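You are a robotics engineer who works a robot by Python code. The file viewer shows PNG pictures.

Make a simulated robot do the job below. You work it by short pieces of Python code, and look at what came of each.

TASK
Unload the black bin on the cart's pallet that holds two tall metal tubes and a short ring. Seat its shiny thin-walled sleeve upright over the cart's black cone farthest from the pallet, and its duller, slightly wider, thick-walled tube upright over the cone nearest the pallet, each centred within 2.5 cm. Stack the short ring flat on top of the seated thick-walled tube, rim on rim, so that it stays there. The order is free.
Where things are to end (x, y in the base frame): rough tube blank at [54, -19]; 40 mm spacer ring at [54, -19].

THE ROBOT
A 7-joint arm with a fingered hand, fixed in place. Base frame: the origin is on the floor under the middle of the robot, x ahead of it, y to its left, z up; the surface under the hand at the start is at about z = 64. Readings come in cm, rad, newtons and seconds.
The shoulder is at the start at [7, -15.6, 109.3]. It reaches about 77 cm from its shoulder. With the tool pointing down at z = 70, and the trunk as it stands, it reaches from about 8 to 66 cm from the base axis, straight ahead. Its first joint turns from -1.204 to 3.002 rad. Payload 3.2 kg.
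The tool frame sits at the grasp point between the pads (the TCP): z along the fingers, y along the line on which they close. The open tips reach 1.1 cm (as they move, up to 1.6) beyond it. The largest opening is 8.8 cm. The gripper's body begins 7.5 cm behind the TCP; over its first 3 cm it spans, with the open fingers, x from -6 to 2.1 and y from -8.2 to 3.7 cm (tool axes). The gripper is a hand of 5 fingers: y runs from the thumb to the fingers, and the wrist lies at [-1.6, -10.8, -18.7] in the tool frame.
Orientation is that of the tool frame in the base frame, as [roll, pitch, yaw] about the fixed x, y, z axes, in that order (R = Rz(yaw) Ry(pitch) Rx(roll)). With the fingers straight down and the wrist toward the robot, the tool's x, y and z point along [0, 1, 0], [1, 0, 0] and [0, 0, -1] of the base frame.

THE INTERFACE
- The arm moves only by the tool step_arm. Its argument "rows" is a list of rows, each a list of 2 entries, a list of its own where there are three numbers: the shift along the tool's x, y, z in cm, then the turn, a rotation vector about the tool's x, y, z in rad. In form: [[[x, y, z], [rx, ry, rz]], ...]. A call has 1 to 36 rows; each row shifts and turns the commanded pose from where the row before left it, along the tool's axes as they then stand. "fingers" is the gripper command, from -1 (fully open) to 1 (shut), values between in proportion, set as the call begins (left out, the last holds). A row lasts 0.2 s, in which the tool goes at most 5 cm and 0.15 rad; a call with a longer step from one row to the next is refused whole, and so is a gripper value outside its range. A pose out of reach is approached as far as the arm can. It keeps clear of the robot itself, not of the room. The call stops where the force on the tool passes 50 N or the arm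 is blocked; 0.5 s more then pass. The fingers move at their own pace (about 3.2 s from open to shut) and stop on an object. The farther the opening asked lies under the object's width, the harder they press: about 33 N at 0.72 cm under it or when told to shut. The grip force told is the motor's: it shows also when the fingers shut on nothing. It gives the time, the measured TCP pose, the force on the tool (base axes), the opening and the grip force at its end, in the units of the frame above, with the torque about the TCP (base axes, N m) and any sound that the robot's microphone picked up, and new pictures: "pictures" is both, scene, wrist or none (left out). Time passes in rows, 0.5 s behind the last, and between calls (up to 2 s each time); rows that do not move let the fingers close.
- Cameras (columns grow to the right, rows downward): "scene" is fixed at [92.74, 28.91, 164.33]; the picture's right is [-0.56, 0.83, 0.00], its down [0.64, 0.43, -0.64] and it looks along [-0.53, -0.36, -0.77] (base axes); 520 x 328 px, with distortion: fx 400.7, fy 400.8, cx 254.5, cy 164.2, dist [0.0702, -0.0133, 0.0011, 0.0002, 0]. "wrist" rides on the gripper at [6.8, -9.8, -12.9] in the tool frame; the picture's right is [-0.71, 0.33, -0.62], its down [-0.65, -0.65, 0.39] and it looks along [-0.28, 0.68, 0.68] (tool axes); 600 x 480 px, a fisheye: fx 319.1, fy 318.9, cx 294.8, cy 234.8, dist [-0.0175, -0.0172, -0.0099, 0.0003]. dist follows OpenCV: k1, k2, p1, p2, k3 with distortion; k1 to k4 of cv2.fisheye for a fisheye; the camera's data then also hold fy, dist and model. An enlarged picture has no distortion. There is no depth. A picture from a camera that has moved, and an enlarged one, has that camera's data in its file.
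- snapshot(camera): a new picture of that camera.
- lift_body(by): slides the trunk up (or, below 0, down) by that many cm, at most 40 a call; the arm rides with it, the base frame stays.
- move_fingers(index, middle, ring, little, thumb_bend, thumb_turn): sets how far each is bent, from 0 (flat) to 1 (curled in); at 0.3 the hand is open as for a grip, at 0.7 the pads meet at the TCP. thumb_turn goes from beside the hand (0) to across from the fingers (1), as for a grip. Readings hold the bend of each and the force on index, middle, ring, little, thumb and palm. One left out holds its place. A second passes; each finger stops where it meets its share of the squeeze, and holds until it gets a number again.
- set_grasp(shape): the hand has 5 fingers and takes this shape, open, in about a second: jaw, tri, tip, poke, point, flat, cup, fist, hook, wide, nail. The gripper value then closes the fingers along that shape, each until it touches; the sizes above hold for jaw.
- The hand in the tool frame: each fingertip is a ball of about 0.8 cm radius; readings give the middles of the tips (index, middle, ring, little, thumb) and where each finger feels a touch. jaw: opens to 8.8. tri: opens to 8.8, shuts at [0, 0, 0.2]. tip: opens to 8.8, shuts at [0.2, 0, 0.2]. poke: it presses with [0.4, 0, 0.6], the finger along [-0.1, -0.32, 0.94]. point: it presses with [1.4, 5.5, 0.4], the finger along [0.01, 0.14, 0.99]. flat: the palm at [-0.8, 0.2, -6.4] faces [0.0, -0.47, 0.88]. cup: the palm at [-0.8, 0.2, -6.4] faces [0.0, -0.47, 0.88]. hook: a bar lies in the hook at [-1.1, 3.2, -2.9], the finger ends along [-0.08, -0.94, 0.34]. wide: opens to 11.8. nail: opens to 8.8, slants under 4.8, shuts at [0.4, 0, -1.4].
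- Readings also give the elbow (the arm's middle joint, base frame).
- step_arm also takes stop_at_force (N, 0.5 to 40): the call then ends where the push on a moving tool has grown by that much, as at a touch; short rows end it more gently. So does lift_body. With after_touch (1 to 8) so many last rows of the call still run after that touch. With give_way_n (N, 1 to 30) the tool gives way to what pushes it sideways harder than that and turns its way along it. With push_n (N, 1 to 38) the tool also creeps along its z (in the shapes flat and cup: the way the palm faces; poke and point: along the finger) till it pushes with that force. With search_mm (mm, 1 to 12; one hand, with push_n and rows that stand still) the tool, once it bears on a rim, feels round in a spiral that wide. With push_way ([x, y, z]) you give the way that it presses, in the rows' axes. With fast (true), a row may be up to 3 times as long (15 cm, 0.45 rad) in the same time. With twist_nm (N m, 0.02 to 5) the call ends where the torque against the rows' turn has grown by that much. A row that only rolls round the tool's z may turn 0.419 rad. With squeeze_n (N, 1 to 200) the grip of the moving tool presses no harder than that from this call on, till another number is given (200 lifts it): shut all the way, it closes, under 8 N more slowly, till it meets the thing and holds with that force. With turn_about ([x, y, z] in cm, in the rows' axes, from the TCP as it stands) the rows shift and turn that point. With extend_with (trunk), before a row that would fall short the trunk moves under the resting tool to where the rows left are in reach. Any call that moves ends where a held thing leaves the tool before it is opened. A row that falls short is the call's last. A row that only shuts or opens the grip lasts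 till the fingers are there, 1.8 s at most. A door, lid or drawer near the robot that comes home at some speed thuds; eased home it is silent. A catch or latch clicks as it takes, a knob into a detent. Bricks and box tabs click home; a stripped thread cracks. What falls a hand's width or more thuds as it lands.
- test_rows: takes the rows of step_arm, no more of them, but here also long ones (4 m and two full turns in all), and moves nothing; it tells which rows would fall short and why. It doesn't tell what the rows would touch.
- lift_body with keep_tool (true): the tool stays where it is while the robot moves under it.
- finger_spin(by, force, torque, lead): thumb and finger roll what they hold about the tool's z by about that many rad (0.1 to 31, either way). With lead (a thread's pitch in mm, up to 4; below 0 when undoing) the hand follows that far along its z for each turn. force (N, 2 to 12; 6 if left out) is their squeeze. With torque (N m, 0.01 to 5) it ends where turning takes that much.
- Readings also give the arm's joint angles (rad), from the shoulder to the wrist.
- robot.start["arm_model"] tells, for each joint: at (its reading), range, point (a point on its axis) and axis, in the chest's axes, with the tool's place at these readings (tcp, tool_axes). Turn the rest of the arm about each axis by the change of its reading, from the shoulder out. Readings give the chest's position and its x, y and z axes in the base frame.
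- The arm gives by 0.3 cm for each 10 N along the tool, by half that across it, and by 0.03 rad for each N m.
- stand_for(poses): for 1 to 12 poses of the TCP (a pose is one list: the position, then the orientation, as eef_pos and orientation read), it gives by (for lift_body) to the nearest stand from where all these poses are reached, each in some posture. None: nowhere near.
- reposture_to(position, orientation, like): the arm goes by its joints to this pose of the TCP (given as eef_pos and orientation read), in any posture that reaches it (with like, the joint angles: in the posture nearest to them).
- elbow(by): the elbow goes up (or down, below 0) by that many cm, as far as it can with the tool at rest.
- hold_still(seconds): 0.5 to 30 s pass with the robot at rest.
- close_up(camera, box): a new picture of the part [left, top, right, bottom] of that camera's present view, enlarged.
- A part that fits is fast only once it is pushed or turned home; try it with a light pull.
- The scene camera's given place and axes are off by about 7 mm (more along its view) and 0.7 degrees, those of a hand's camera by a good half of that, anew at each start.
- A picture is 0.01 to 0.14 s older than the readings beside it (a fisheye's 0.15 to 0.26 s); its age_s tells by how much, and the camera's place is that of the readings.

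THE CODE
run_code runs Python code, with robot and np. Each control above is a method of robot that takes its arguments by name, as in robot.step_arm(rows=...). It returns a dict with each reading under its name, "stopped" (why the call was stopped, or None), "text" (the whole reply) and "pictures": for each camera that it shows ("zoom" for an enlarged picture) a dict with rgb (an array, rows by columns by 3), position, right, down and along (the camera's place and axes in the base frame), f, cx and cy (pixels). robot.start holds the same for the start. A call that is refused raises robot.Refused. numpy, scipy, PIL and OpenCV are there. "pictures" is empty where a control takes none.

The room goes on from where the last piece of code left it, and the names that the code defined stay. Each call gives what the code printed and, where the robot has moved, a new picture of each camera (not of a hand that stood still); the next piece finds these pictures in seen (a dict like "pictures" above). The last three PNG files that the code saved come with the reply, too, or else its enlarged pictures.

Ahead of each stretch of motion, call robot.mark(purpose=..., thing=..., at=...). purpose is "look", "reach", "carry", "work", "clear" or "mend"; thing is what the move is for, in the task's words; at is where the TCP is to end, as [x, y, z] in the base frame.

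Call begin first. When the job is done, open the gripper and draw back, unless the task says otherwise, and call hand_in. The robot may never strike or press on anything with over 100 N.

Request:
begin()

```text
The code runs in /workdir/runs/start0.
clock: 0.0
eef_pos: [37.11, -23.31, 110.04]
orientation: [3.142, 0.001, 1.571]
wrist_force: [0.1, 0.0, 0.1]
moment: [-0.05, -0.02, 0.01]
gripper_width: 8.79
finger_force: 0.0
shape: jaw
bend: [0.3, 0.3, 0.3, 0.3, 0.3, 0.98]
finger forces: [0.1, 0.1, 0.1, 0.0, 0.0, 0.0]
fingertips: [[0.95, 5.01, -0.09], [-1.05, 5.23, 0.38], [-2.86, 5.05, -0.04], [-4.52, 4.66, -2.01], [0.04, -5.24, 0.23]]
joint angles: [2.473, 1.62, 1.459, 2.257, -1.489, -1.691, 0.644]
elbow: [8.27, -40.59, 110.18]
trunk travel left (down, up): [-71.8, 12.2]
chest position: [0.05, -0.2, 109.35]
chest axes: [[1.0, 0.0, -0.0001], [0.0, 1.0, 0.0016], [0.0001, -0.0016, 1.0]]
at 0 s; pictures: scene, wrist
```

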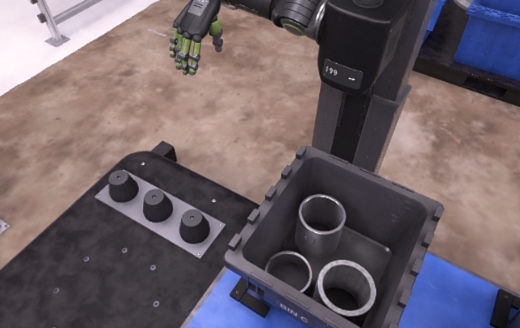

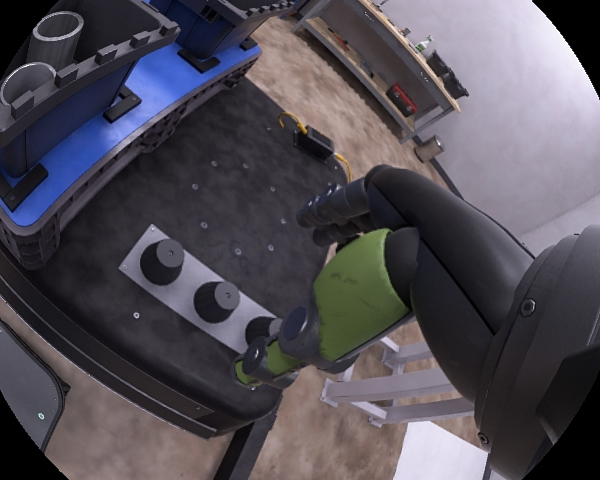

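```python
import json
print(robot.start.keys())
print(robot.start['arm_model'])
for k,p in robot.start['pictures'].items():
    print(k,{a:(b if a!='rgb' else b.shape) for a,b in p.items()})
from PIL import Image
z1=robot.close_up(camera='scene',box=[220,135,450,328])
z2=robot.close_up(camera='scene',box=[85,150,245,270])
print(z1['text'])
for i,z in enumerate([z1,z2]):
    p=z['pictures']['zoom']; print({a:(b if a!='rgb' else b.shape) for a,b in p.items()})
    Image.fromarray(p['rgb']).save(f'z{i}.png')
```

```text
dict_keys(['stopped', 'text', 'clock', 'eef_pos', 'orientation', 'wrist_force', 'moment', 'gripper_width', 'finger_force', 'shape', 'bend', 'finger forces', 'fingertips', 'joint angles', 'elbow', 'trunk travel left (down, up)', 'chest position', 'chest axes', 'pictures', 'arm_model'])
{'at': [2.47296, 1.61914, 1.45962, 2.25723, -1.48842, -1.69087, 0.64333], 'range': [[-1.15192, 2.96706], [-0.40143, 2.56563], [-2.56563, 2.56563], [0.03491, 2.51327], [-2.86234, 2.86234], [-2.00713, 2.00713], [-3.00197, 3.00197]], 'point': [[6.99, -8.83, 0.04], [6.99, -15.39, 0.05], [6.77, -22.84, -0.22], [8.23, -40.34, 1.15], [14.86, -36.82, 7.88], [26.42, -24.54, 19.65], [29.73, -24.55, 15.26]], 'axis': [[0.0, -1.0, 0.0016], [0.7847, -0.001, -0.6199], [-0.0299, -0.9989, -0.0362], [-0.7112, -0.0042, 0.703], [0.5623, 0.5969, 0.5723], [0.4791, -0.7992, 0.3629], [0.6018, -0.0019, -0.7986]], 'slides': [False, False, False, False, False, False, False], 'tcp': [37.2, -22.97, 0.97], 'tool_axes': [[-0.0001, 1.0, -0.0024], [1.0, 0.0001, 0.0], [0.0, -0.0024, -1.0]]}
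scene {'position': array([ 92.74,  28.91, 164.33]), 'right': array([-0.5621,  0.8271,  0.    ]), 'down': array([ 0.6383,  0.4337, -0.636 ]), 'along': array([-0.526 , -0.3575, -0.7717]), 'f': 400.7, 'cx': 254.5, 'cy': 164.2, 'fy': 400.8, 'dist': array([ 0.0702, -0.0133,  0.0011,  0.0002,  0.    ]), 'model': 'radial', 'age_s': 0.118, 'rgb': (328, 520, 3)}
wrist {'position': array([ 27.4 , -16.65, 122.95]), 'right': array([ 0.3313, -0.7081,  0.6236]), 'down': array([-0.654 , -0.6488, -0.3891]), 'along': array([ 0.6801, -0.2788, -0.678 ]), 'f': 319.1, 'cx': 294.8, 'cy': 234.8, 'fy': 318.9, 'dist': array([-0.0175, -0.0172, -0.0099,  0.0003]), 'model': 'fisheye', 'age_s': 0.215, 'rgb': (480, 600, 3)}
1.72 times; it has an f, cx and cy of its own
{'position': array([ 92.74,  28.91, 164.33]), 'right': array([-0.5621,  0.8271,  0.    ]), 'down': array([ 0.6383,  0.4337, -0.636 ]), 'along': array([-0.526 , -0.3575, -0.7717]), 'f': 687.3, 'cx': 124.4, 'cy': 50.0, 'age_s': 0.118, 'rgb': (327, 520, 3)}
{'position': array([ 92.74,  28.91, 164.33]), 'right': array([-0.5621,  0.8271,  0.    ]), 'down': array([ 0.6383,  0.4337, -0.636 ]), 'along': array([-0.526 , -0.3575, -0.7717]), 'f': 1098.5, 'cx': 502.6, 'cy': 38.9, 'age_s': 0.118, 'rgb': (327, 520, 3)}
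at 0 s; pictures: z0.png, z1.png
```

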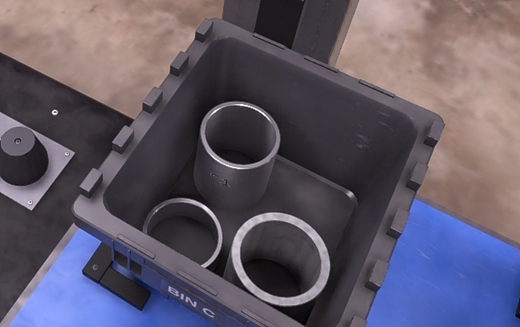

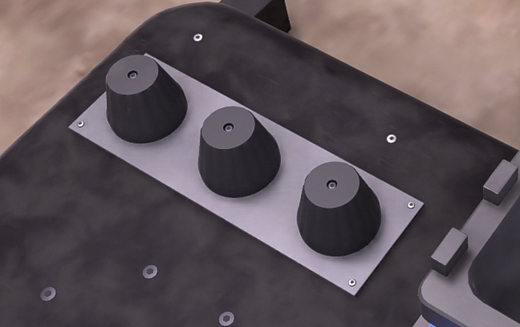

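```python
Z={}
def zoom(name,cam,box,up=1):
    z=robot.close_up(camera=cam,box=box); p=z['pictures']['zoom']; Z[name]=p
    print(name,z['text'],{a:(b if a!='rgb' else b.shape) for a,b in p.items()})
    im=Image.fromarray(p['rgb'])
    if up!=1: im=im.resize((im.width*up,im.height*up),Image.LANCZOS)
    im.save(name+'.png'); return p
Z['s_bin']=z1['pictures']['zoom'];Z['s_cones']=z2['pictures']['zoom']
S0=robot.start['pictures']['scene'];W0=robot.start['pictures']['wrist']
zoom('w_bin','wrist',[0,0,190,150])
zoom('w_cones','wrist',[105,210,305,370])
zoom('s_parts','scene',[255,185,395,325],2)
```

```text
w_bin 1.01 times; it has an f, cx and cy of its own {'position': array([ 27.4 , -16.65, 122.95]), 'right': array([ 0.3313, -0.7081,  0.6236]), 'down': array([-0.654 , -0.6488, -0.3891]), 'along': array([ 0.6801, -0.2788, -0.678 ]), 'f': 322.5, 'cx': 691.4, 'cy': 691.4, 'age_s': 0.215, 'rgb': (600, 600, 3)}
w_cones 2.40 times; it has an f, cx and cy of its own {'position': array([ 27.4 , -16.65, 122.95]), 'right': array([ 0.3313, -0.7081,  0.6236]), 'down': array([-0.654 , -0.6488, -0.3891]), 'along': array([ 0.6801, -0.2788, -0.678 ]), 'f': 767.4, 'cx': 573.4, 'cy': 129.8, 'age_s': 0.215, 'rgb': (600, 600, 3)}
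s_parts 2.37 times; it has an f, cx and cy of its own {'position': array([ 92.74,  28.91, 164.33]), 'right': array([-0.5621,  0.8271,  0.    ]), 'down': array([ 0.6383,  0.4337, -0.636 ]), 'along': array([-0.526 , -0.3575, -0.7717]), 'f': 948.5, 'cx': 94.5, 'cy': -48.8, 'age_s': 0.118, 'rgb': (327, 520, 3)}
at 0 s; pictures: w_bin.png, w_cones.png, s_parts.png
```

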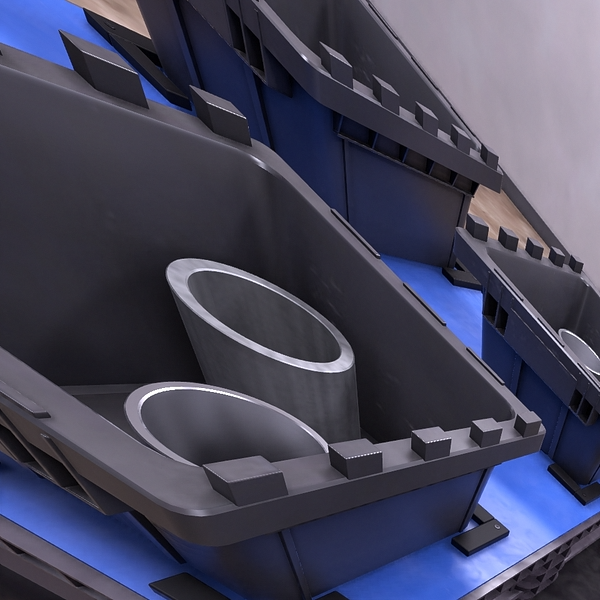

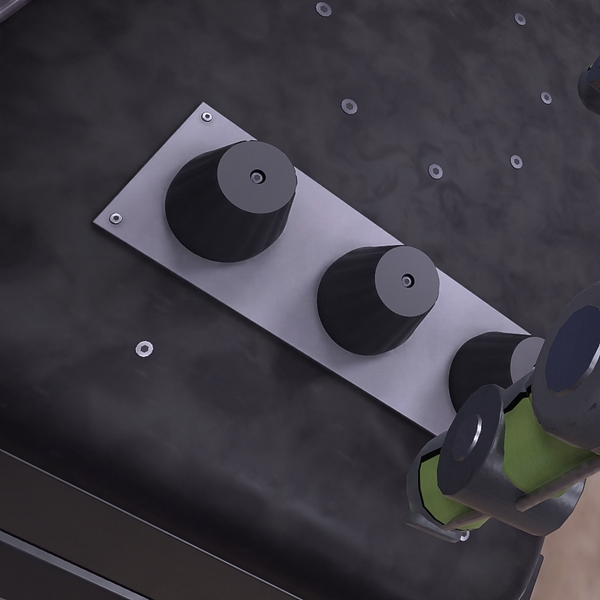

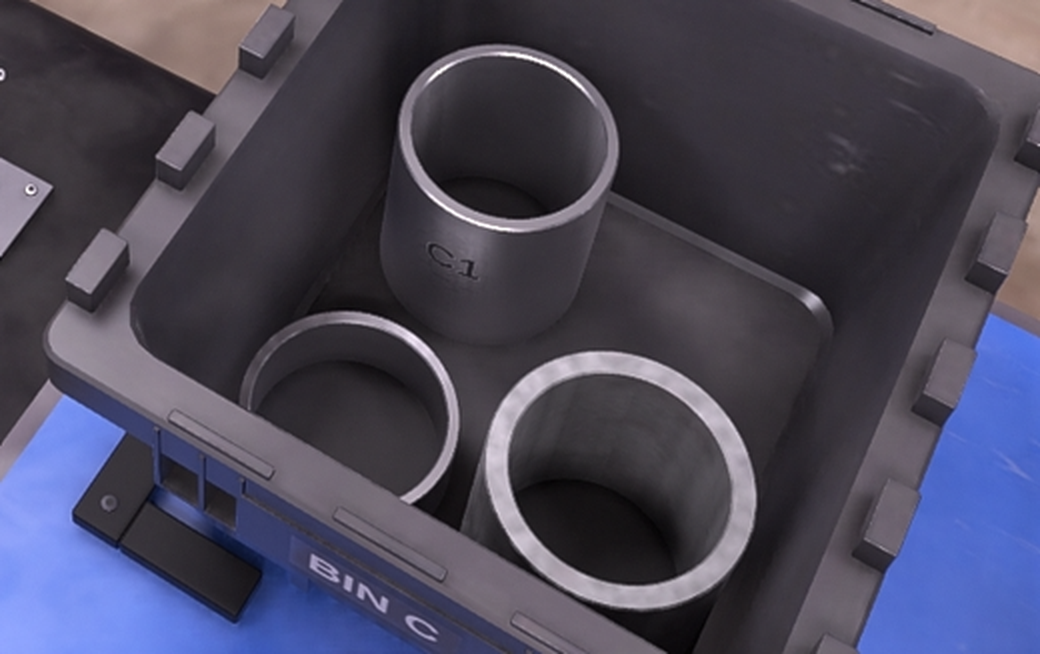

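```python
import cv2
from scipy.spatial.transform import Rotation as Rot
from scipy.optimize import least_squares
np.set_printoptions(precision=3,suppress=True,linewidth=150)
def camR(p): 
    M=np.array([p['right'],p['down'],p['along']]).T
    u,s,vt=np.linalg.svd(M); return u@vt
def ray(p,uv):
    K=np.array([[p['f'],0,p['cx']],[0,p.get('fy',p['f']),p['cy']],[0,0,1.]])
    uv=np.array(uv,float).reshape(-1,1,2)
    if p.get('model')=='fisheye': n=cv2.fisheye.undistortPoints(uv,K,np.array(p['dist']))
    elif p.get('model')=='radial': n=cv2.undistortPoints(uv,K,np.array(p['dist']))
    else: n=(uv-K[:2,2])/p['f']
    n=n.reshape(-1,2); d=np.c_[n,np.ones(len(n))]@camR(p).T
    d/=np.linalg.norm(d,axis=1)[:,None]
    return d if len(d)>1 else d[0]
def proj(p,X):
    X=np.array(X,float).reshape(-1,3); c=(X-p['position'])@camR(p)
    K=np.array([[p['f'],0,p['cx']],[0,p.get('fy',p['f']),p['cy']],[0,0,1.]])
    if p.get('model')=='fisheye':
        r=np.hypot(c[:,0],c[:,1]); th=np.arctan2(r,c[:,2]); k=p['dist']
        td=th*(1+k[0]*th**2+k[1]*th**4+k[2]*th**6+k[3]*th**8)
        n=c[:,:2]*(td/np.maximum(r,1e-9))[:,None]; return n*[K[0,0],K[1,1]]+K[:2,2]
    d=np.array(p['dist']) if p.get('model')=='radial' else np.zeros(5)
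    return cv2.projectPoints(c,np.zeros(3),np.zeros(3),K,d)[0].reshape(-1,2)
def tri(*obs):
    A=np.zeros((3,3));b=np.zeros(3)
    for p,uv in obs:
        d=ray(p,uv);M=np.eye(3)-np.outer(d,d);A+=M;b+=M@p['position']
    X=np.linalg.solve(A,b)
    e=[np.linalg.norm(np.cross(X-p['position'],ray(p,uv))) for p,uv in obs]
    return X,np.array(e)
def onz(p,uv,z):
    d=np.atleast_2d(ray(p,uv)); X=p['position']+d*((z-p['position'][2])/d[:,2])[:,None]
    return X if len(X)>1 else X[0]
M=[('cone near',(332,184.5),(257.5,177)),('cone mid',(228.5,127.5),(408,281)),('ps1',(411,205),(116,218)),('ps2',(352,282.5),(207,117)),('s1',(391.5,138.5),(144.5,348.5)),('s2',(198,37),(464,537)),('s3',(150,271.5),(436,171.5)),('s4',(226.5,318.5),(349,106.5)),('s5',(48,293.5),(516.5,161.5))]
for n,a,b in M: print(n,*tri((Z['s_cones'],a),(Z['w_cones'],b)))
zoom('w_tubes','wrist',[0,5,95,115])
zoom('s_sleeve','scene',[290,188,355,262],2)
zoom('s_tube','scene',[310,252,385,322],2)
```

```text
cone near [ 54.357 -17.892  71.341] [0.26 0.26]
cone mid [ 55.05  -31.101  71.434] [0.279 0.279]
ps1 [ 48.935 -12.767  64.699] [0.273 0.273]
ps2 [ 59.282 -12.23   64.69 ] [0.249 0.249]
s1 [ 43.186 -19.902  64.17 ] [0.301 0.301]
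s2 [ 44.517 -47.795  64.241] [0.317 0.317]
s3 [ 69.571 -29.967  64.315] [0.243 0.243]
s4 [ 68.979 -20.07   64.264] [0.208 0.208]
s5 [ 76.961 -36.467  64.413] [0.2 0.2]
w_tubes 1.12 times; it has an f, cx and cy of its own {'position': array([ 27.4 , -16.65, 122.95]), 'right': array([ 0.331, -0.708,  0.624]), 'down': array([-0.654, -0.649, -0.389]), 'along': array([ 0.68 , -0.279, -0.678]), 'f': 358.7, 'cx': 769.1, 'cy': 769.1, 'age_s': 0.215, 'rgb': (600, 600, 3)}
s_sleeve 4.45 times; it has an f, cx and cy of its own {'position': array([ 92.74,  28.91, 164.33]), 'right': array([-0.562,  0.827,  0.   ]), 'down': array([ 0.638,  0.434, -0.636]), 'along': array([-0.526, -0.357, -0.772]), 'f': 1782.0, 'cx': -41.0, 'cy': -105.2, 'age_s': 0.118, 'rgb': (327, 520, 3)}
s_tube 4.75 times; it has an f, cx and cy of its own {'position': array([ 92.74,  28.91, 164.33]), 'right': array([-0.562,  0.827,  0.   ]), 'down': array([ 0.638,  0.434, -0.636]), 'along': array([-0.526, -0.357, -0.772]), 'f': 1902.5, 'cx': -176.6, 'cy': -412.2, 'age_s': 0.118, 'rgb': (327, 520, 3)}
at 0 s; pictures: w_tubes.png, s_sleeve.png, s_tube.png
```

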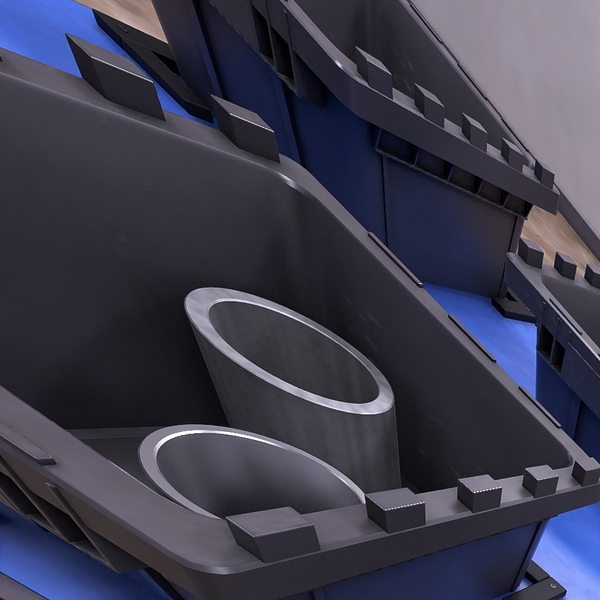

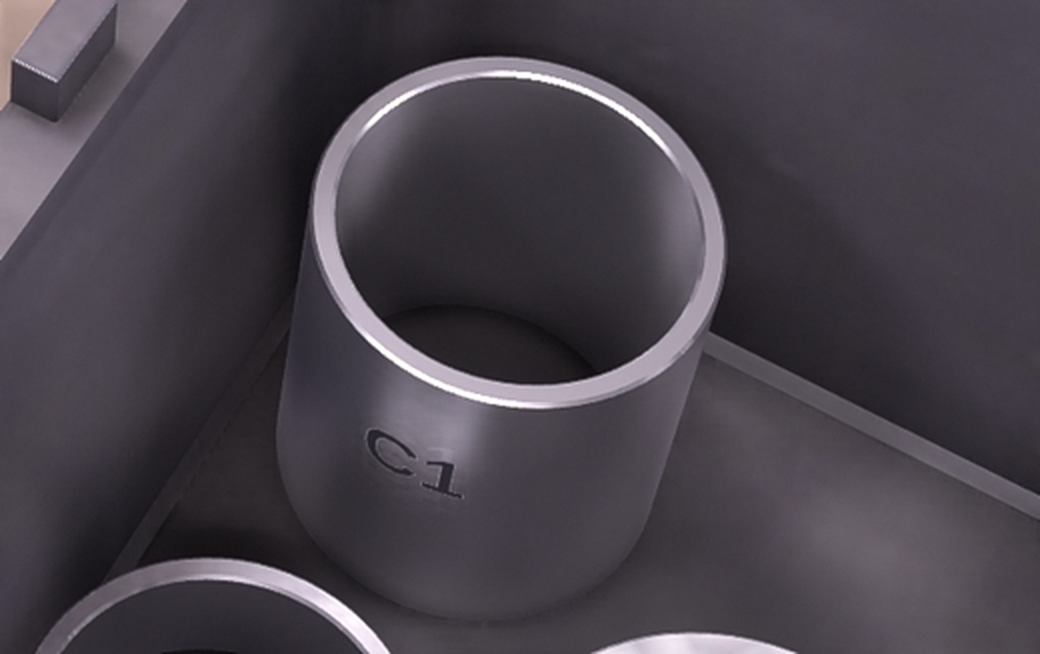

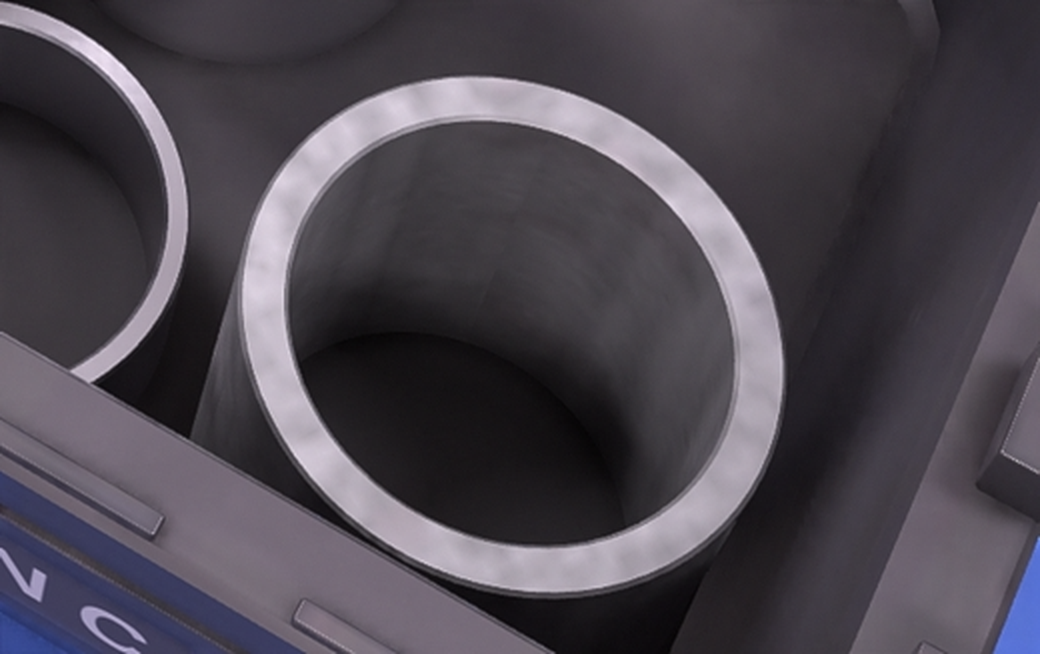

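```python
def circ(c,r,n=72,t=None):
    t=np.linspace(0,2*np.pi,n,endpoint=False) if t is None else t
    return np.c_[c[0]+r*np.cos(t),c[1]+r*np.sin(t),np.full(len(t),c[2])]
def fitc(obs,x0,fixz=None):
    # obs: (p, pts, idx of radius)
    def res(x):
        o=[]
        for p,pts,k in obs:
            X=np.atleast_2d(onz(p,pts,x[2] if fixz is None else fixz)); o+=list(np.hypot(X[:,0]-x[0],X[:,1]-x[1])-x[3+k])
        return np.array(o)
    r=least_squares(res,x0); return r.x,np.std(r.fun)
h=lambda L:(np.array(L,float)+.5)/2-.5
so=h([(500,57),(726,250),(535,409),(312,210)]); si=h([(510,77),(700,245),(530,384),(337,212)])
wso=[(139,455),(150,434),(190,425),(240,431),(300,452),(345,479),(160,490),(190,513)]
wsi=[(157,457),(195,433),(250,442),(300,461),(175,488)]
print(fitc([(Z['s_sleeve'],so,0),(Z['s_sleeve'],si,1),(Z['w_tubes'],wso,0),(Z['w_tubes'],wsi,1)],[50,10,90,5,4]))
to=h([(475,75),(787,365),(555,598),(240,290)]); ti=h([(485,123),(735,360),(545,544),(289,295)])
wto=[(184,303),(210,287),(395,400),(367,414),(300,313),(250,380),(310,404),(365,357)]
wti=[(209,313),(230,301),(380,393),(357,403),(300,322),(260,371)]
print(fitc([(Z['s_tube'],to,0),(Z['s_tube'],ti,1),(Z['w_tubes'],wto,0),(Z['w_tubes'],wti,1)],[60,20,90,5,4]))
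zoom('s_ring','scene',[255,240,325,305],2)
zoom('s_binL','scene',[218,140,340,285],2)
zoom('s_binR','scene',[350,170,455,328],2)
```

```text
(array([46.07 , 14.564, 91.075,  4.925,  4.248]), np.float64(0.125800536969464))
(array([57.847, 25.868, 91.138,  5.555,  4.431]), np.float64(0.19217306809371154))
s_ring 5.11 times; it has an f, cx and cy of its own {'position': array([ 92.74,  28.91, 164.33]), 'right': array([-0.562,  0.827,  0.   ]), 'down': array([ 0.638,  0.434, -0.636]), 'along': array([-0.526, -0.357, -0.772]), 'f': 2048.1, 'cx': 79.3, 'cy': -385.4, 'age_s': 0.118, 'rgb': (327, 520, 3)}
s_binL 2.27 times; it has an f, cx and cy of its own {'position': array([ 92.74,  28.91, 164.33]), 'right': array([-0.562,  0.827,  0.   ]), 'down': array([ 0.638,  0.434, -0.636]), 'along': array([-0.526, -0.357, -0.772]), 'f': 910.4, 'cx': 204.6, 'cy': 54.9, 'age_s': 0.118, 'rgb': (327, 520, 3)}
s_binR 2.11 times; it has an f, cx and cy of its own {'position': array([ 92.74,  28.91, 164.33]), 'right': array([-0.562,  0.827,  0.   ]), 'down': array([ 0.638,  0.434, -0.636]), 'along': array([-0.526, -0.357, -0.772]), 'f': 843.6, 'cx': -28.3, 'cy': -12.0, 'age_s': 0.118, 'rgb': (327, 520, 3)}
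at 0 s; pictures: s_ring.png, s_binL.png, s_binR.png
```

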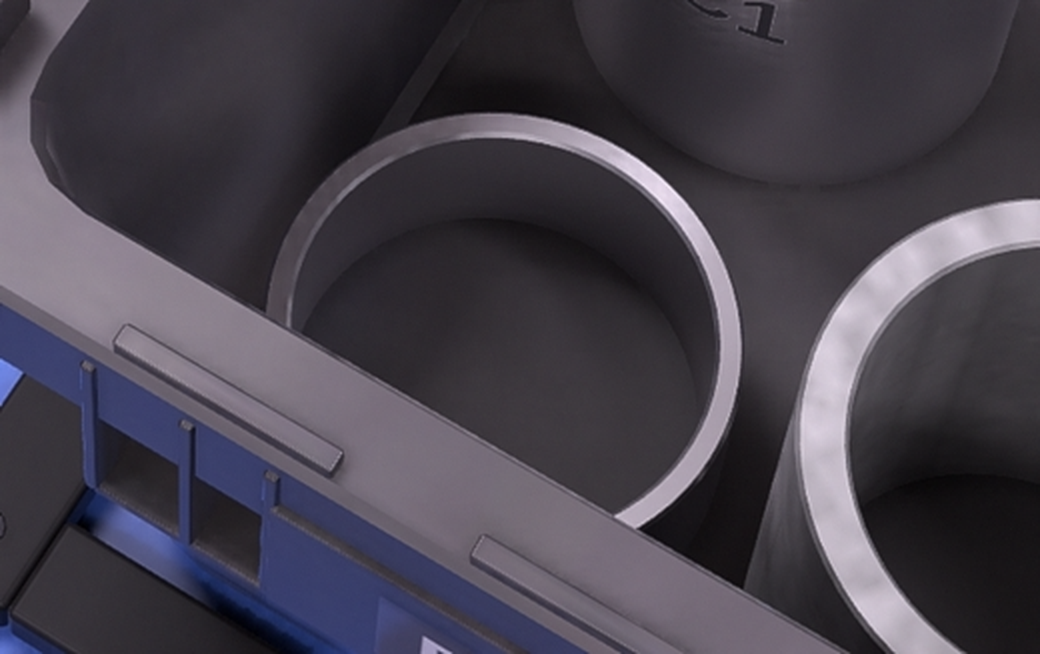

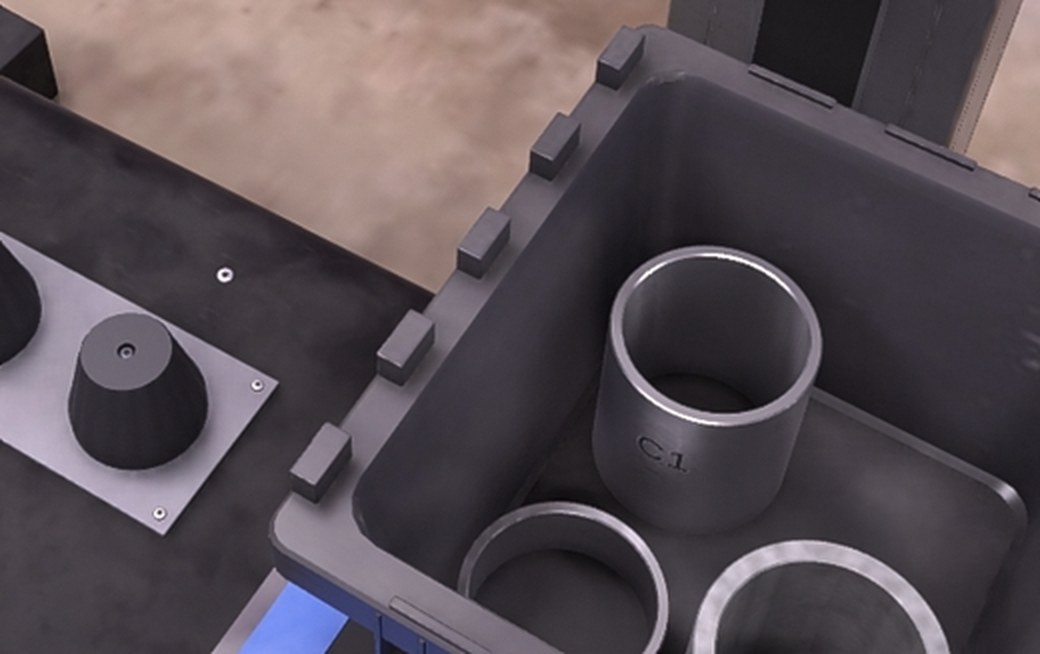

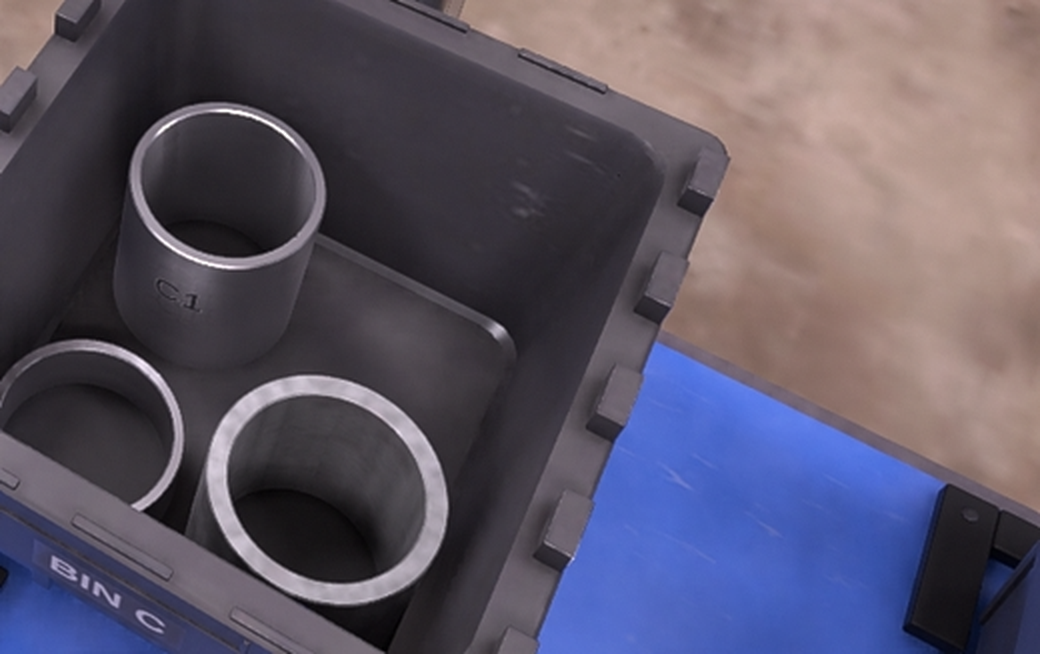

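```python
L=[((623,27),(253,537)),((644,37),(226,516)),((618,69),(290,507)),((597,59),(314,524)),((488,207),(472,492)),((510,218),(458,478)),((479,257),(487,475)),((457,246),(502,486)),((327,422),(585,471)),((351,436),(572,459))]
for a,b in L: print(*tri((Z['s_binL'],h(a)),(Z['w_tubes'],b)))
for zr in [97,98]:
    print('rim',zr); print(onz(Z['s_binL'],h([(640,90),(360,485),(385,550),(700,80),(1030,215),(560,650),(275,520),(290,555)]),zr))
    print(onz(Z['s_binR'],h([(630,130),(662,185),(470,650),(728,160),(545,620)]),zr))
# floor from inner bottom edge
for z in [77,78,79,80,81]:
    X=onz(Z['s_sleeve'],h([(455,305),(400,314),(560,341)]),z); Y=onz(Z['s_tube'],h([(410,331),(320,351),(540,378),(610,470)]),z);O=onz(Z['s_sleeve'],h([(475,620),(350,575),(600,575)]),z)
    print(z,np.hypot(X[:,0]-46.07,X[:,1]-14.56),np.hypot(Y[:,0]-57.85,Y[:,1]-25.87),np.hypot(O[:,0]-46.07,O[:,1]-14.56))
ro=h([(266,305),(300,207),(380,138),(490,112),(600,138),(690,208),(744,350),(715,455),(645,523)]);ri=h([(292,315),(325,215),(490,139),(600,166),(680,238),(719,350),(690,448),(620,510)])
for z in [82,83,84]: print(z,fitc([(Z['s_ring'],ro,0),(Z['s_ring'],ri,1)],[57,14,z,5,4],fixz=z))
rb=h([(310,315),(380,245),(485,217),(600,250),(670,320),(697,400)])
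for z in [78,79,80]: print(z,fitc([(Z['s_ring'],rb,0)],[57,14,z,5],fixz=z))
print(fitc([(Z['s_sleeve'],so,0),(Z['s_sleeve'],si,1)],[50,10,91,5,4],fixz=91))
print(fitc([(Z['s_tube'],to,0),(Z['s_tube'],ti,1)],[57,25,91,5,4],fixz=91))
print(fitc([(Z['w_tubes'],wso,0),(Z['w_tubes'],wsi,1)],[46,14,91,5,4],fixz=91))
print(fitc([(Z['w_tubes'],wto,0),(Z['w_tubes'],wti,1)],[57,25,91,5,4],fixz=91))
print(onz(Z['s_cones'],[(332,184.5),(228.5,127.5),(133,75)],71.4))
print(fitc([(Z['w_cones'],[(217,176),(257,141),(297,178),(258,214)],0)],[54,-18,71.4,2],fixz=71.4))
print(fitc([(Z['w_cones'],[(165,205),(185,247),(225,262),(180,170)],0)],[54,-18,64.7,4],fixz=64.7))
```

```text
[38.507  4.247 99.293] [0.176 0.176]
[38.529  5.427 99.336] [0.161 0.161]
[41.044  5.421 99.405] [0.178 0.178]
[41.103  4.29  99.447] [0.193 0.193]
[51.259  4.729 99.462] [0.146 0.146]
[51.277  5.86  99.519] [0.169 0.169]
[53.744  5.861 99.473] [0.143 0.143]
[53.874  4.771 99.583] [0.171 0.171]
[63.989  5.164 99.465] [0.132 0.132]
[63.906  6.422 99.449] [0.029 0.029]
rim 97
[[39.534  6.216 97.   ]
 [64.444  7.216 97.   ]
 [66.235  9.702 97.   ]
 [37.341  8.312 97.   ]
 [36.03  24.68  97.   ]
 [65.869 17.645 97.   ]
 [67.656  5.278 97.   ]
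 [68.542  6.69  97.   ]]
[[36.21  30.396 97.   ]
 [38.392 32.721 97.   ]
 [63.428 33.738 97.   ]
 [35.265 34.84  97.   ]
 [60.689 35.721 97.   ]]
rim 98
[[40.324  6.553 98.   ]
 [64.864  7.538 98.   ]
 [66.628  9.987 98.   ]
 [38.164  8.618 98.   ]
 [36.872 24.743 98.   ]
 [66.268 17.812 98.   ]
 [68.029  5.629 98.   ]
 [68.901  7.02  98.   ]]
[[37.05  30.374 98.   ]
 [39.199 32.665 98.   ]
 [63.863 33.667 98.   ]
 [36.119 34.752 98.   ]
 [61.165 35.62  98.   ]]
77 [6.432 6.123 6.383] [5.896 5.434 6.114 5.81 ] [3.374 3.433 4.44 ]
78 [5.807 5.546 5.782] [5.451 5.078 5.652 5.423] [3.85  3.856 4.52 ]
79 [5.185 4.981 5.187] [5.009 4.738 5.19  5.048] [4.337 4.303 4.665]
80 [4.564 4.432 4.602] [4.573 4.418 4.73  4.687] [4.831 4.766 4.869]
81 [3.948 3.905 4.03 ] [4.142 4.122 4.272 4.344] [5.332 5.242 5.125]
82 (array([   57.661,    13.927, -1029.487,     5.097,     4.529]), np.float64(0.041093057352225036))
83 (array([ 58.087,  14.109, 388.567,   5.035,   4.474]), np.float64(0.0405939311849445))
84 (array([  58.514,   14.291, -224.012,    4.973,    4.419]), np.float64(0.04009480501766379))
78 (array([57.593, 13.948, 77.624,  4.524]), np.float64(0.012785709942033966))
79 (array([ 58.   ,  14.121, -19.538,   4.472]), np.float64(0.012637607202499276))
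80 (array([58.407, 14.294, 80.   ,  4.42 ]), np.float64(0.012489504468248404))
(array([ 45.91 ,  14.64 , 234.221,   4.997,   4.374]), np.float64(0.015334294560408994))
(array([  57.675,   25.965, 1526.669,    5.413,    4.387]), np.float64(0.021029925723306975))
(array([ 46.161,  14.644, 812.847,   4.905,   4.16 ]), np.float64(0.08791167236701194))
(array([   58.034,    26.005, -1565.521,     5.652,     4.49 ]), np.float64(0.19711831385741116))
[[ 54.295 -17.605  71.4  ]
 [ 54.994 -30.811  71.4  ]
 [ 55.699 -43.963  71.4  ]]
(array([ 54.519, -18.154,  71.4  ,   2.737]), np.float64(0.005056363985897593))
(array([ 54.51 , -18.076,  65.184,   4.29 ]), np.float64(0.011402954032720595))
at 0 s; pictures: none, as the robot has not moved
```

```python
zoom('s_hand','scene',[150,0,270,80],2)
print(onz(Z['s_binR'],h([(318,243),(485,330),(500,360),(470,450)]),80.3))
print(onz(Z['s_binR'],h([(318,233),(492,320),(515,355)]),80.8))
print(onz(Z['s_ring'],h([(485,5),(410,122)]),80.3),onz(Z['s_ring'],h([(462,3),(378,135)]),80.8))
def Rtool(az,tilt=0,side=0):
    # az: heading of tool y in the base (deg); tilt>0: tool z leans toward that heading
    a=np.radians(az); y=np.array([np.cos(a),np.sin(a),0]); z=np.array([0,0,-1.]); x=np.cross(y,z)
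    return np.c_[x,y,z]@Rot.from_rotvec([-np.radians(tilt),0,0]).as_matrix()@Rot.from_rotvec([0,np.radians(side),0]).as_matrix()
def eul(R): return list(Rot.from_matrix(R).as_euler('xyz'))
def pose(p,R): return [float(v) for v in list(p)+eul(R)]
print(Rtool(0,20))
for nm,p,R in [('sleeve',[46,14.6,89],Rtool(45)),('tube',[57.8,25.9,89],Rtool(45)),('tube t10',[57.8,25.9,89],Rtool(45,10)),('tube-35',[57.8,25.9,89],Rtool(-35)),('ring',[58.6,14.3,82.5],Rtool(0)),('ring-45',[58.6,14.3,82.5],Rtool(-45)),('far',[55.7,-44.5,73.5],Rtool(0)),('far-30',[55.7,-44.5,73.5],Rtool(-30)),('near',[54.4,-18.5,73.5],Rtool(0)),('near45',[54.4,-18.5,73.5],Rtool(45))]:
    print(nm,robot.stand_for(poses=[pose(p,R)])['text'])
```

```text
s_hand 4.15 times; it has an f, cx and cy of its own {'position': array([ 92.74,  28.91, 164.33]), 'right': array([-0.562,  0.827,  0.   ]), 'down': array([ 0.638,  0.434, -0.636]), 'along': array([-0.526, -0.357, -0.772]), 'f': 1662.3, 'cx': 443.1, 'cy': 674.4, 'age_s': 0.118, 'rgb': (327, 520, 3)}
[[39.767 18.736 80.3  ]
 [39.577 28.784 80.3  ]
 [40.816 30.167 80.3  ]
 [46.564 30.867 80.3  ]]
[[39.49  18.506 80.8  ]
 [39.105 28.864 80.8  ]
 [40.389 30.716 80.8  ]]
[[50.359  9.167 80.3  ]
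 [53.838  9.307 80.3  ]] [[50.863  8.823 80.8  ]
 [54.743  9.001 80.8  ]]
[[ 0.     0.94   0.342]
 [ 1.     0.     0.   ]
 [ 0.     0.342 -0.94 ]]
sleeve by: 0.0
tube by: None
tube t10 by: 0.0
tube-35 by: None
ring by: -10.0
ring-45 by: None
far by: -10.0
far-30 by: -10.0
near by: 0.0
near45 by: -10.0
at 0 s; pictures: scene, wrist, s_hand.png
```

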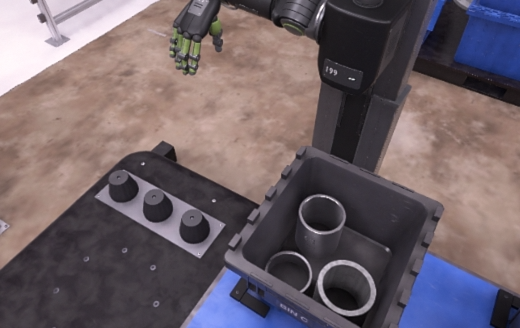

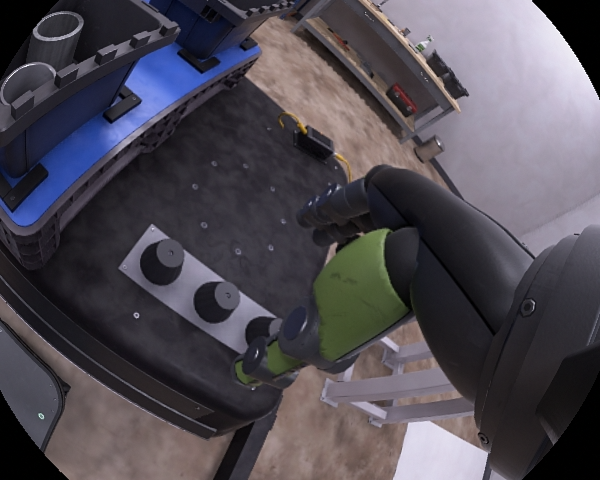

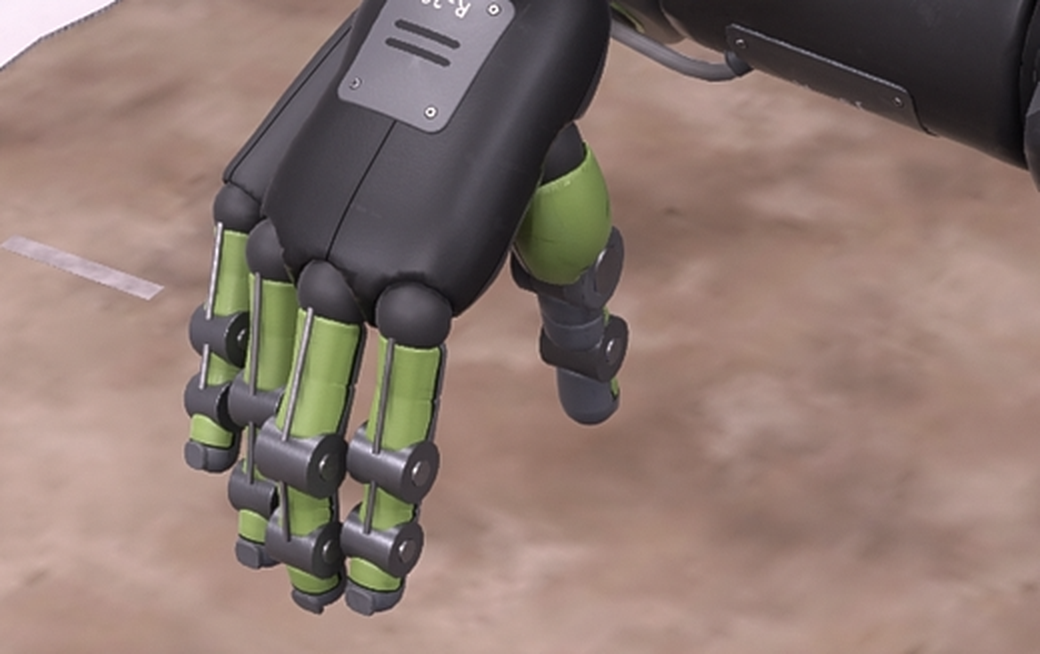

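```python
last=robot.start
def cur(r=None):
    r=r or last
    return np.array(r['eef_pos'],float),Rot.from_euler('xyz',r['orientation']).as_matrix()
def tipsW(r=None):
    r=r or last; p,R=cur(r); return p+np.array(r['fingertips'])@R.T
def overlay(p,name,balls=(),curves=(),up=2,gamma=0.7):
    im=cv2.resize(p['rgb'],None,fx=up,fy=up,interpolation=cv2.INTER_CUBIC)
    im=(255*(im/255.)**gamma).astype(np.uint8).copy()
    for X in balls:
        u=proj(p,X)[0]; d=X-p['position']; e=np.cross(d,[0.3,0.2,1]); e*=0.8/np.linalg.norm(e)
        rr=np.linalg.norm(proj(p,X+e)[0]-u)*up; u=(u+.5)*up-.5
        cv2.circle(im,(int(u[0]*16),int(u[1]*16)),int(rr*16),(255,0,0),1,cv2.LINE_AA,4)
    for C in curves:
        for u in (proj(p,C)+.5)*up-.5:
            if abs(u).max()<1e4: cv2.circle(im,(int(u[0]*16),int(u[1]*16)),18,(0,255,0),-1,cv2.LINE_AA,4)
    Image.fromarray(im).save(name+'.png')
zoom('w_hand','wrist',[200,160,420,400])
overlay(Z['s_hand'],'o1',tipsW()); overlay(Z['w_hand'],'o2',tipsW())
```

```text
w_hand 2.16 times; it has an f, cx and cy of its own {'position': array([ 27.4 , -16.65, 122.95]), 'right': array([ 0.331, -0.708,  0.624]), 'down': array([-0.654, -0.649, -0.389]), 'along': array([ 0.68 , -0.279, -0.678]), 'f': 690.5, 'cx': 257.1, 'cy': 175.0, 'age_s': 0.215, 'rgb': (600, 600, 3)}
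at 0 s; pictures: w_hand.png, o1.png, o2.png
```

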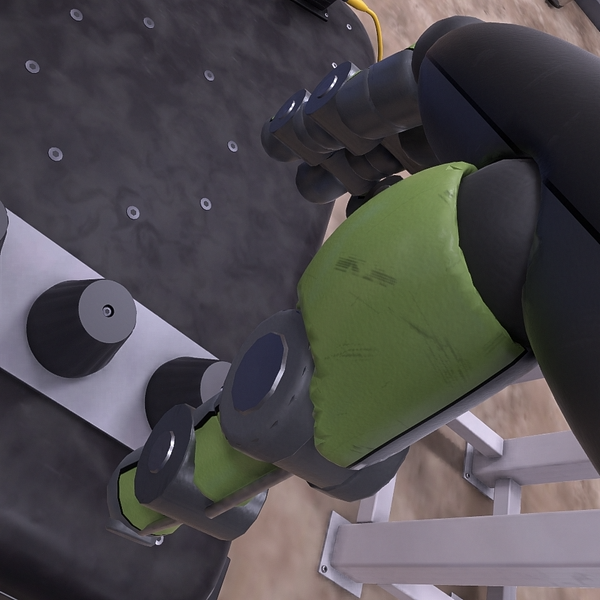

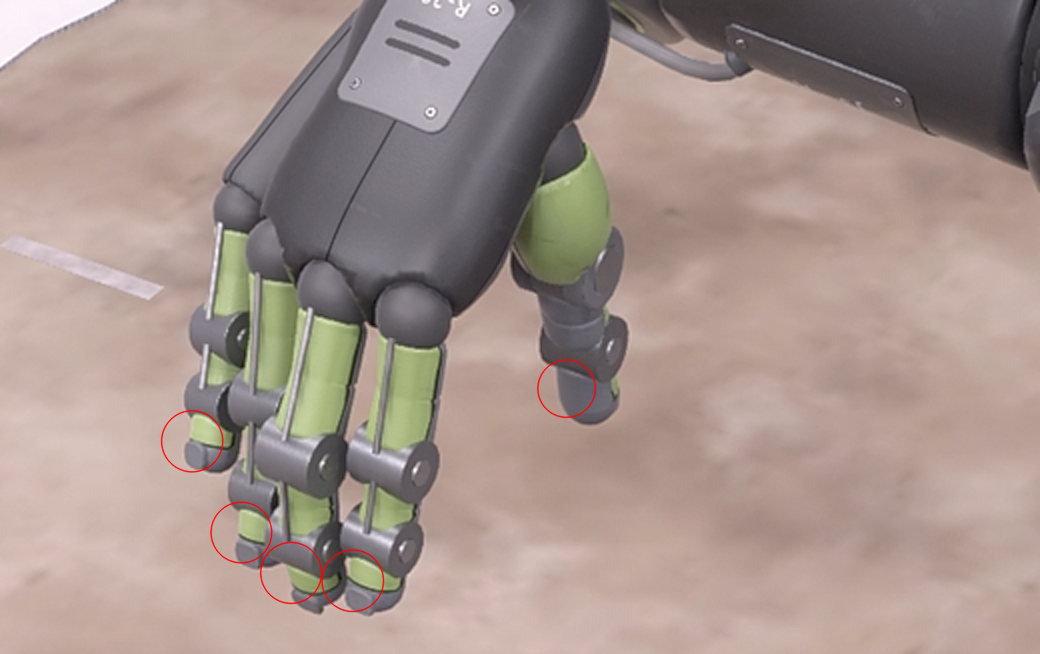

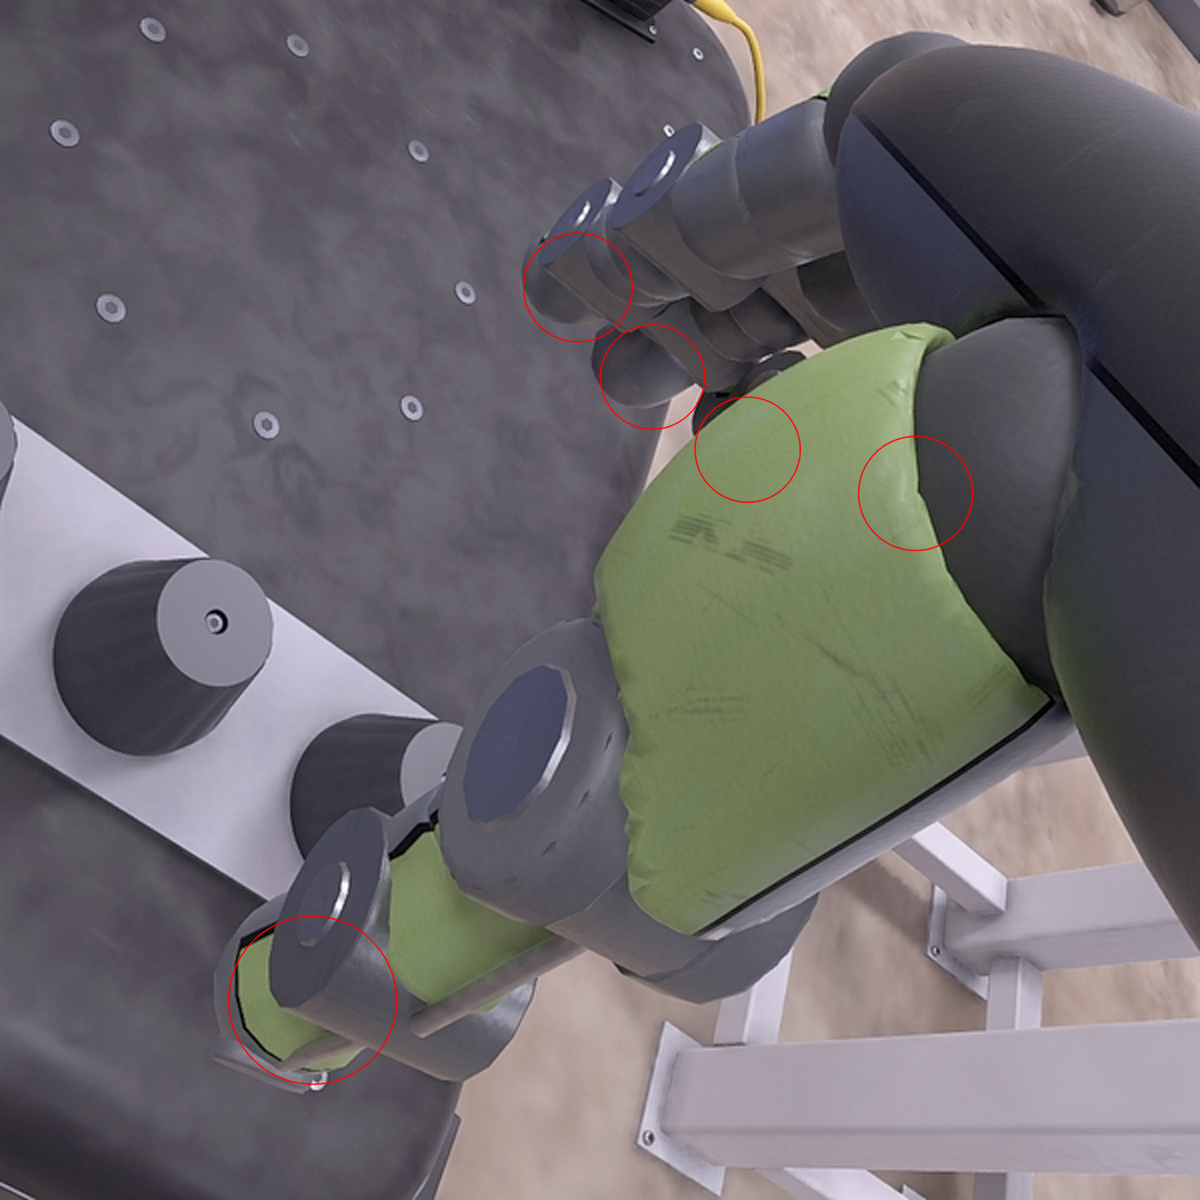

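```python
p0,R0=cur()
for n,a,b in [('PIP',(420,468),(655,175)),('DIP',(407,548),(578,215)),('tip',(374,587),(575,272)),('MCP',(415,314),(905,115)),('tMCP',(605,272),(518,745)),('tIP',(617,350),(322,902)),('ttip',(588,395),(297,985))]:
    X,e=tri((Z['s_hand'],h(np.array(a)-[21,7])),(Z['w_hand'],h(np.array(b)+[5,17]))); print(n,(X-p0)@R0,e)
from scipy.spatial.transform import Slerp
def plan(wps,vmax=4.0,wmax=0.13,blend=4.0,start=None,ramp=3):
    p,R=start or cur()
    P=[p]+[np.array(w[0],float) for w in wps]; Rs=[R]+[w[1] for w in wps]
    seg=[max(np.linalg.norm(P[i+1]-P[i]),Rot.from_matrix(Rs[i].T@Rs[i+1]).magnitude()*vmax/wmax,1e-3) for i in range(len(wps))]
    S=np.r_[0,np.cumsum(seg)]; sl=Slerp(S,Rot.from_matrix(Rs)); P=np.array(P)
    lin=lambda s:np.array([np.interp(s,S,P[:,k]) for k in range(3)])
    def pos(s):
        for i in range(1,len(S)-1):
            b=min(blend,seg[i-1]/2,seg[i]/2)
            if abs(s-S[i])<b:
                t=(s-S[i]+b)/(2*b); return (1-t)**2*lin(S[i]-b)+2*t*(1-t)*P[i]+t*t*lin(S[i]+b)
        return lin(s)
    n=1
    while True:
        w=np.array([min(1,(i+1)/(ramp+1),(n-i)/(ramp+1)) for i in range(n)])
        if w.sum()*vmax>=S[-1]: break
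        n+=1
    ss=np.minimum(np.cumsum(w)/w.sum()*S[-1],S[-1]); rows=[]
    for s in ss:
        q=pos(s);Q=sl(s).as_matrix()
        rows.append([[float(v) for v in R.T@(q-p)],[float(v) for v in Rot.from_matrix(R.T@Q).as_rotvec()]]); p,R=q,Q
    return rows
def show(r):
    global last; last=r; print(r['text']); return r
def go(wps,vmax=4.0,wmax=0.13,blend=4.0,ramp=3,**k):
    rows=plan(wps,vmax,wmax,blend,ramp=ramp); print(len(rows),'rows'); return show(robot.step_arm(rows=rows,**k))
ZR=[[0,0,0],[0,0,0]]
rows=plan([([46.3,14.2,105],Rtool(45)),([46.3,14.2,89.5],Rtool(45))])
print(len(rows),robot.test_rows(rows=rows)['text'])
```

```text
PIP [ 1.912  3.649 -3.34 ] [0.038 0.038]
DIP [ 1.806  4.451 -1.358] [0.009 0.009]
tip [ 0.93   4.987 -0.097] [0.025 0.025]
MCP [ 1.336  2.469 -6.905] [0.091 0.091]
tMCP [ 1.616 -4.561 -4.561] [0.006 0.006]
tIP [ 1.205 -5.263 -1.661] [0.024 0.024]
ttip [ 0.076 -5.285  0.262] [0.039 0.039]
17 every row is in reach
fingertips at the last pose, as now bent (base frame): [[49.3, 18.5, 89.7], [50.8, 17.3, 89.3], [52.0, 15.9, 89.7], [53.0, 14.4, 91.6], [42.7, 10.5, 89.4]]
at 0 s; pictures: scene, wrist
```

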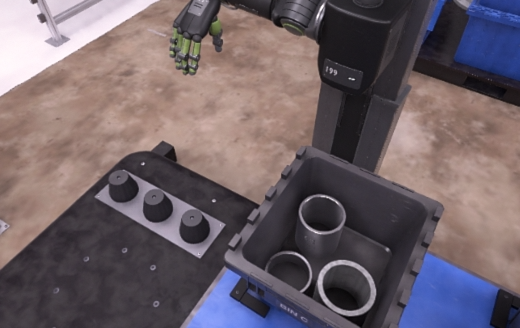

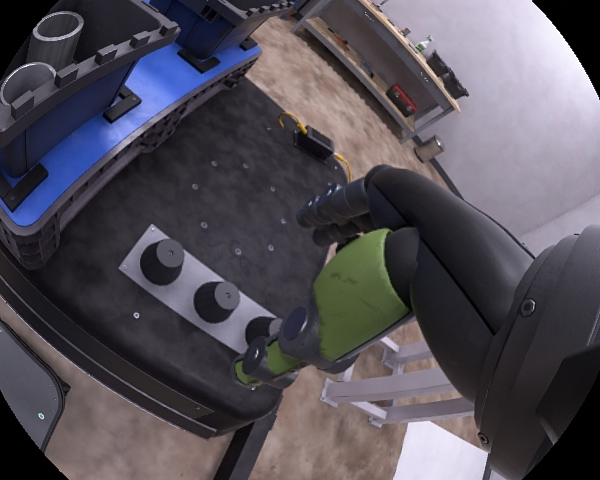

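```python
robot.mark(purpose='reach',thing='shiny thin-walled sleeve',at=[46.3,14.2,89.3])
show(robot.set_grasp(shape='wide'))
r=go([([46.2,14.4,103],Rtool(45))],vmax=4.8)
V1=dict(last)
zoom('w1','wrist',[120,130,400,410])
zoom('s_hand1','scene',[270,90,400,240],2)
```

```text
clock: 0.9
eef_pos: [37.08, -23.31, 110.02]
orientation: [3.142, -0.001, 1.571]
wrist_force: [-0.8, 0.5, -1.2]
moment: [0.04, 0.01, 0.01]
gripper_width: 11.65
finger_force: 0.0
shape: wide
bend: [0.2, 0.21, 0.2, 0.13, 0.0, 0.97]
finger forces: [0.1, 0.1, 0.1, 0.0, 0.0, 0.0]
fingertips: [[0.89, 6.36, -0.93], [-0.94, 6.44, -0.6], [-2.84, 6.48, -0.91], [-4.77, 5.54, -2.66], [0.04, -6.69, -0.47]]
joint angles: [2.473, 1.621, 1.459, 2.258, -1.489, -1.691, 0.644]
elbow: [8.27, -40.59, 110.18]
trunk travel left (down, up): [-71.8, 12.2]
chest position: [0.04, -0.2, 109.35]
chest axes: [[1.0, 0.0, 0.0], [0.0, 1.0, 0.0016], [0.0, -0.0016, 1.0]]
12 rows
clock: 4.2
eef_pos: [46.28, 14.45, 102.88]
orientation: [-3.138, 0.002, 2.355]
wrist_force: [0.3, -0.1, 0.5]
moment: [0.01, -0.01, 0.01]
gripper_width: 11.72
finger_force: 0.1
shape: wide
bend: [0.19, 0.21, 0.19, 0.07, 0.0, 0.97]
finger forces: [0.0, 0.1, 0.0, 0.1, 0.0, 0.1]
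fingertips: [[0.93, 6.51, -1.12], [-0.99, 6.63, -0.54], [-2.8, 6.6, -1.09], [-4.98, 5.99, -3.02], [0.03, -6.84, -0.37]]
joint angles: [2.08, 0.384, 1.415, 1.686, -1.435, -1.004, 0.578]
elbow: [28.27, -22.2, 120.41]
joints allow a turn about the tool's z of: [1.571, -1.571]
trunk travel left (down, up): [-71.8, 12.2]
chest position: [0.03, -0.09, 109.33]
chest axes: [[1.0, 0.0, -0.0008], [0.0, 1.0, 0.0005], [0.0008, -0.0005, 1.0]]
w1 1.70 times; it has an f, cx and cy of its own {'position': array([ 34.63,  12.3 , 115.75]), 'right': array([ 0.736, -0.265,  0.623]), 'down': array([-0.006, -0.923, -0.385]), 'along': array([ 0.677,  0.28 , -0.681]), 'f': 543.1, 'cx': 388.1, 'cy': 210.4, 'age_s': 0.213, 'rgb': (600, 600, 3)}
s_hand1 2.19 times; it has an f, cx and cy of its own {'position': array([ 92.74,  28.91, 164.33]), 'right': array([-0.562,  0.827,  0.   ]), 'down': array([ 0.638,  0.434, -0.636]), 'along': array([-0.526, -0.357, -0.772]), 'f': 877.2, 'cx': 85.2, 'cy': 161.9, 'age_s': 0.116, 'rgb': (327, 520, 3)}
at 4 s; pictures: scene, wrist, w1.png, s_hand1.png
```

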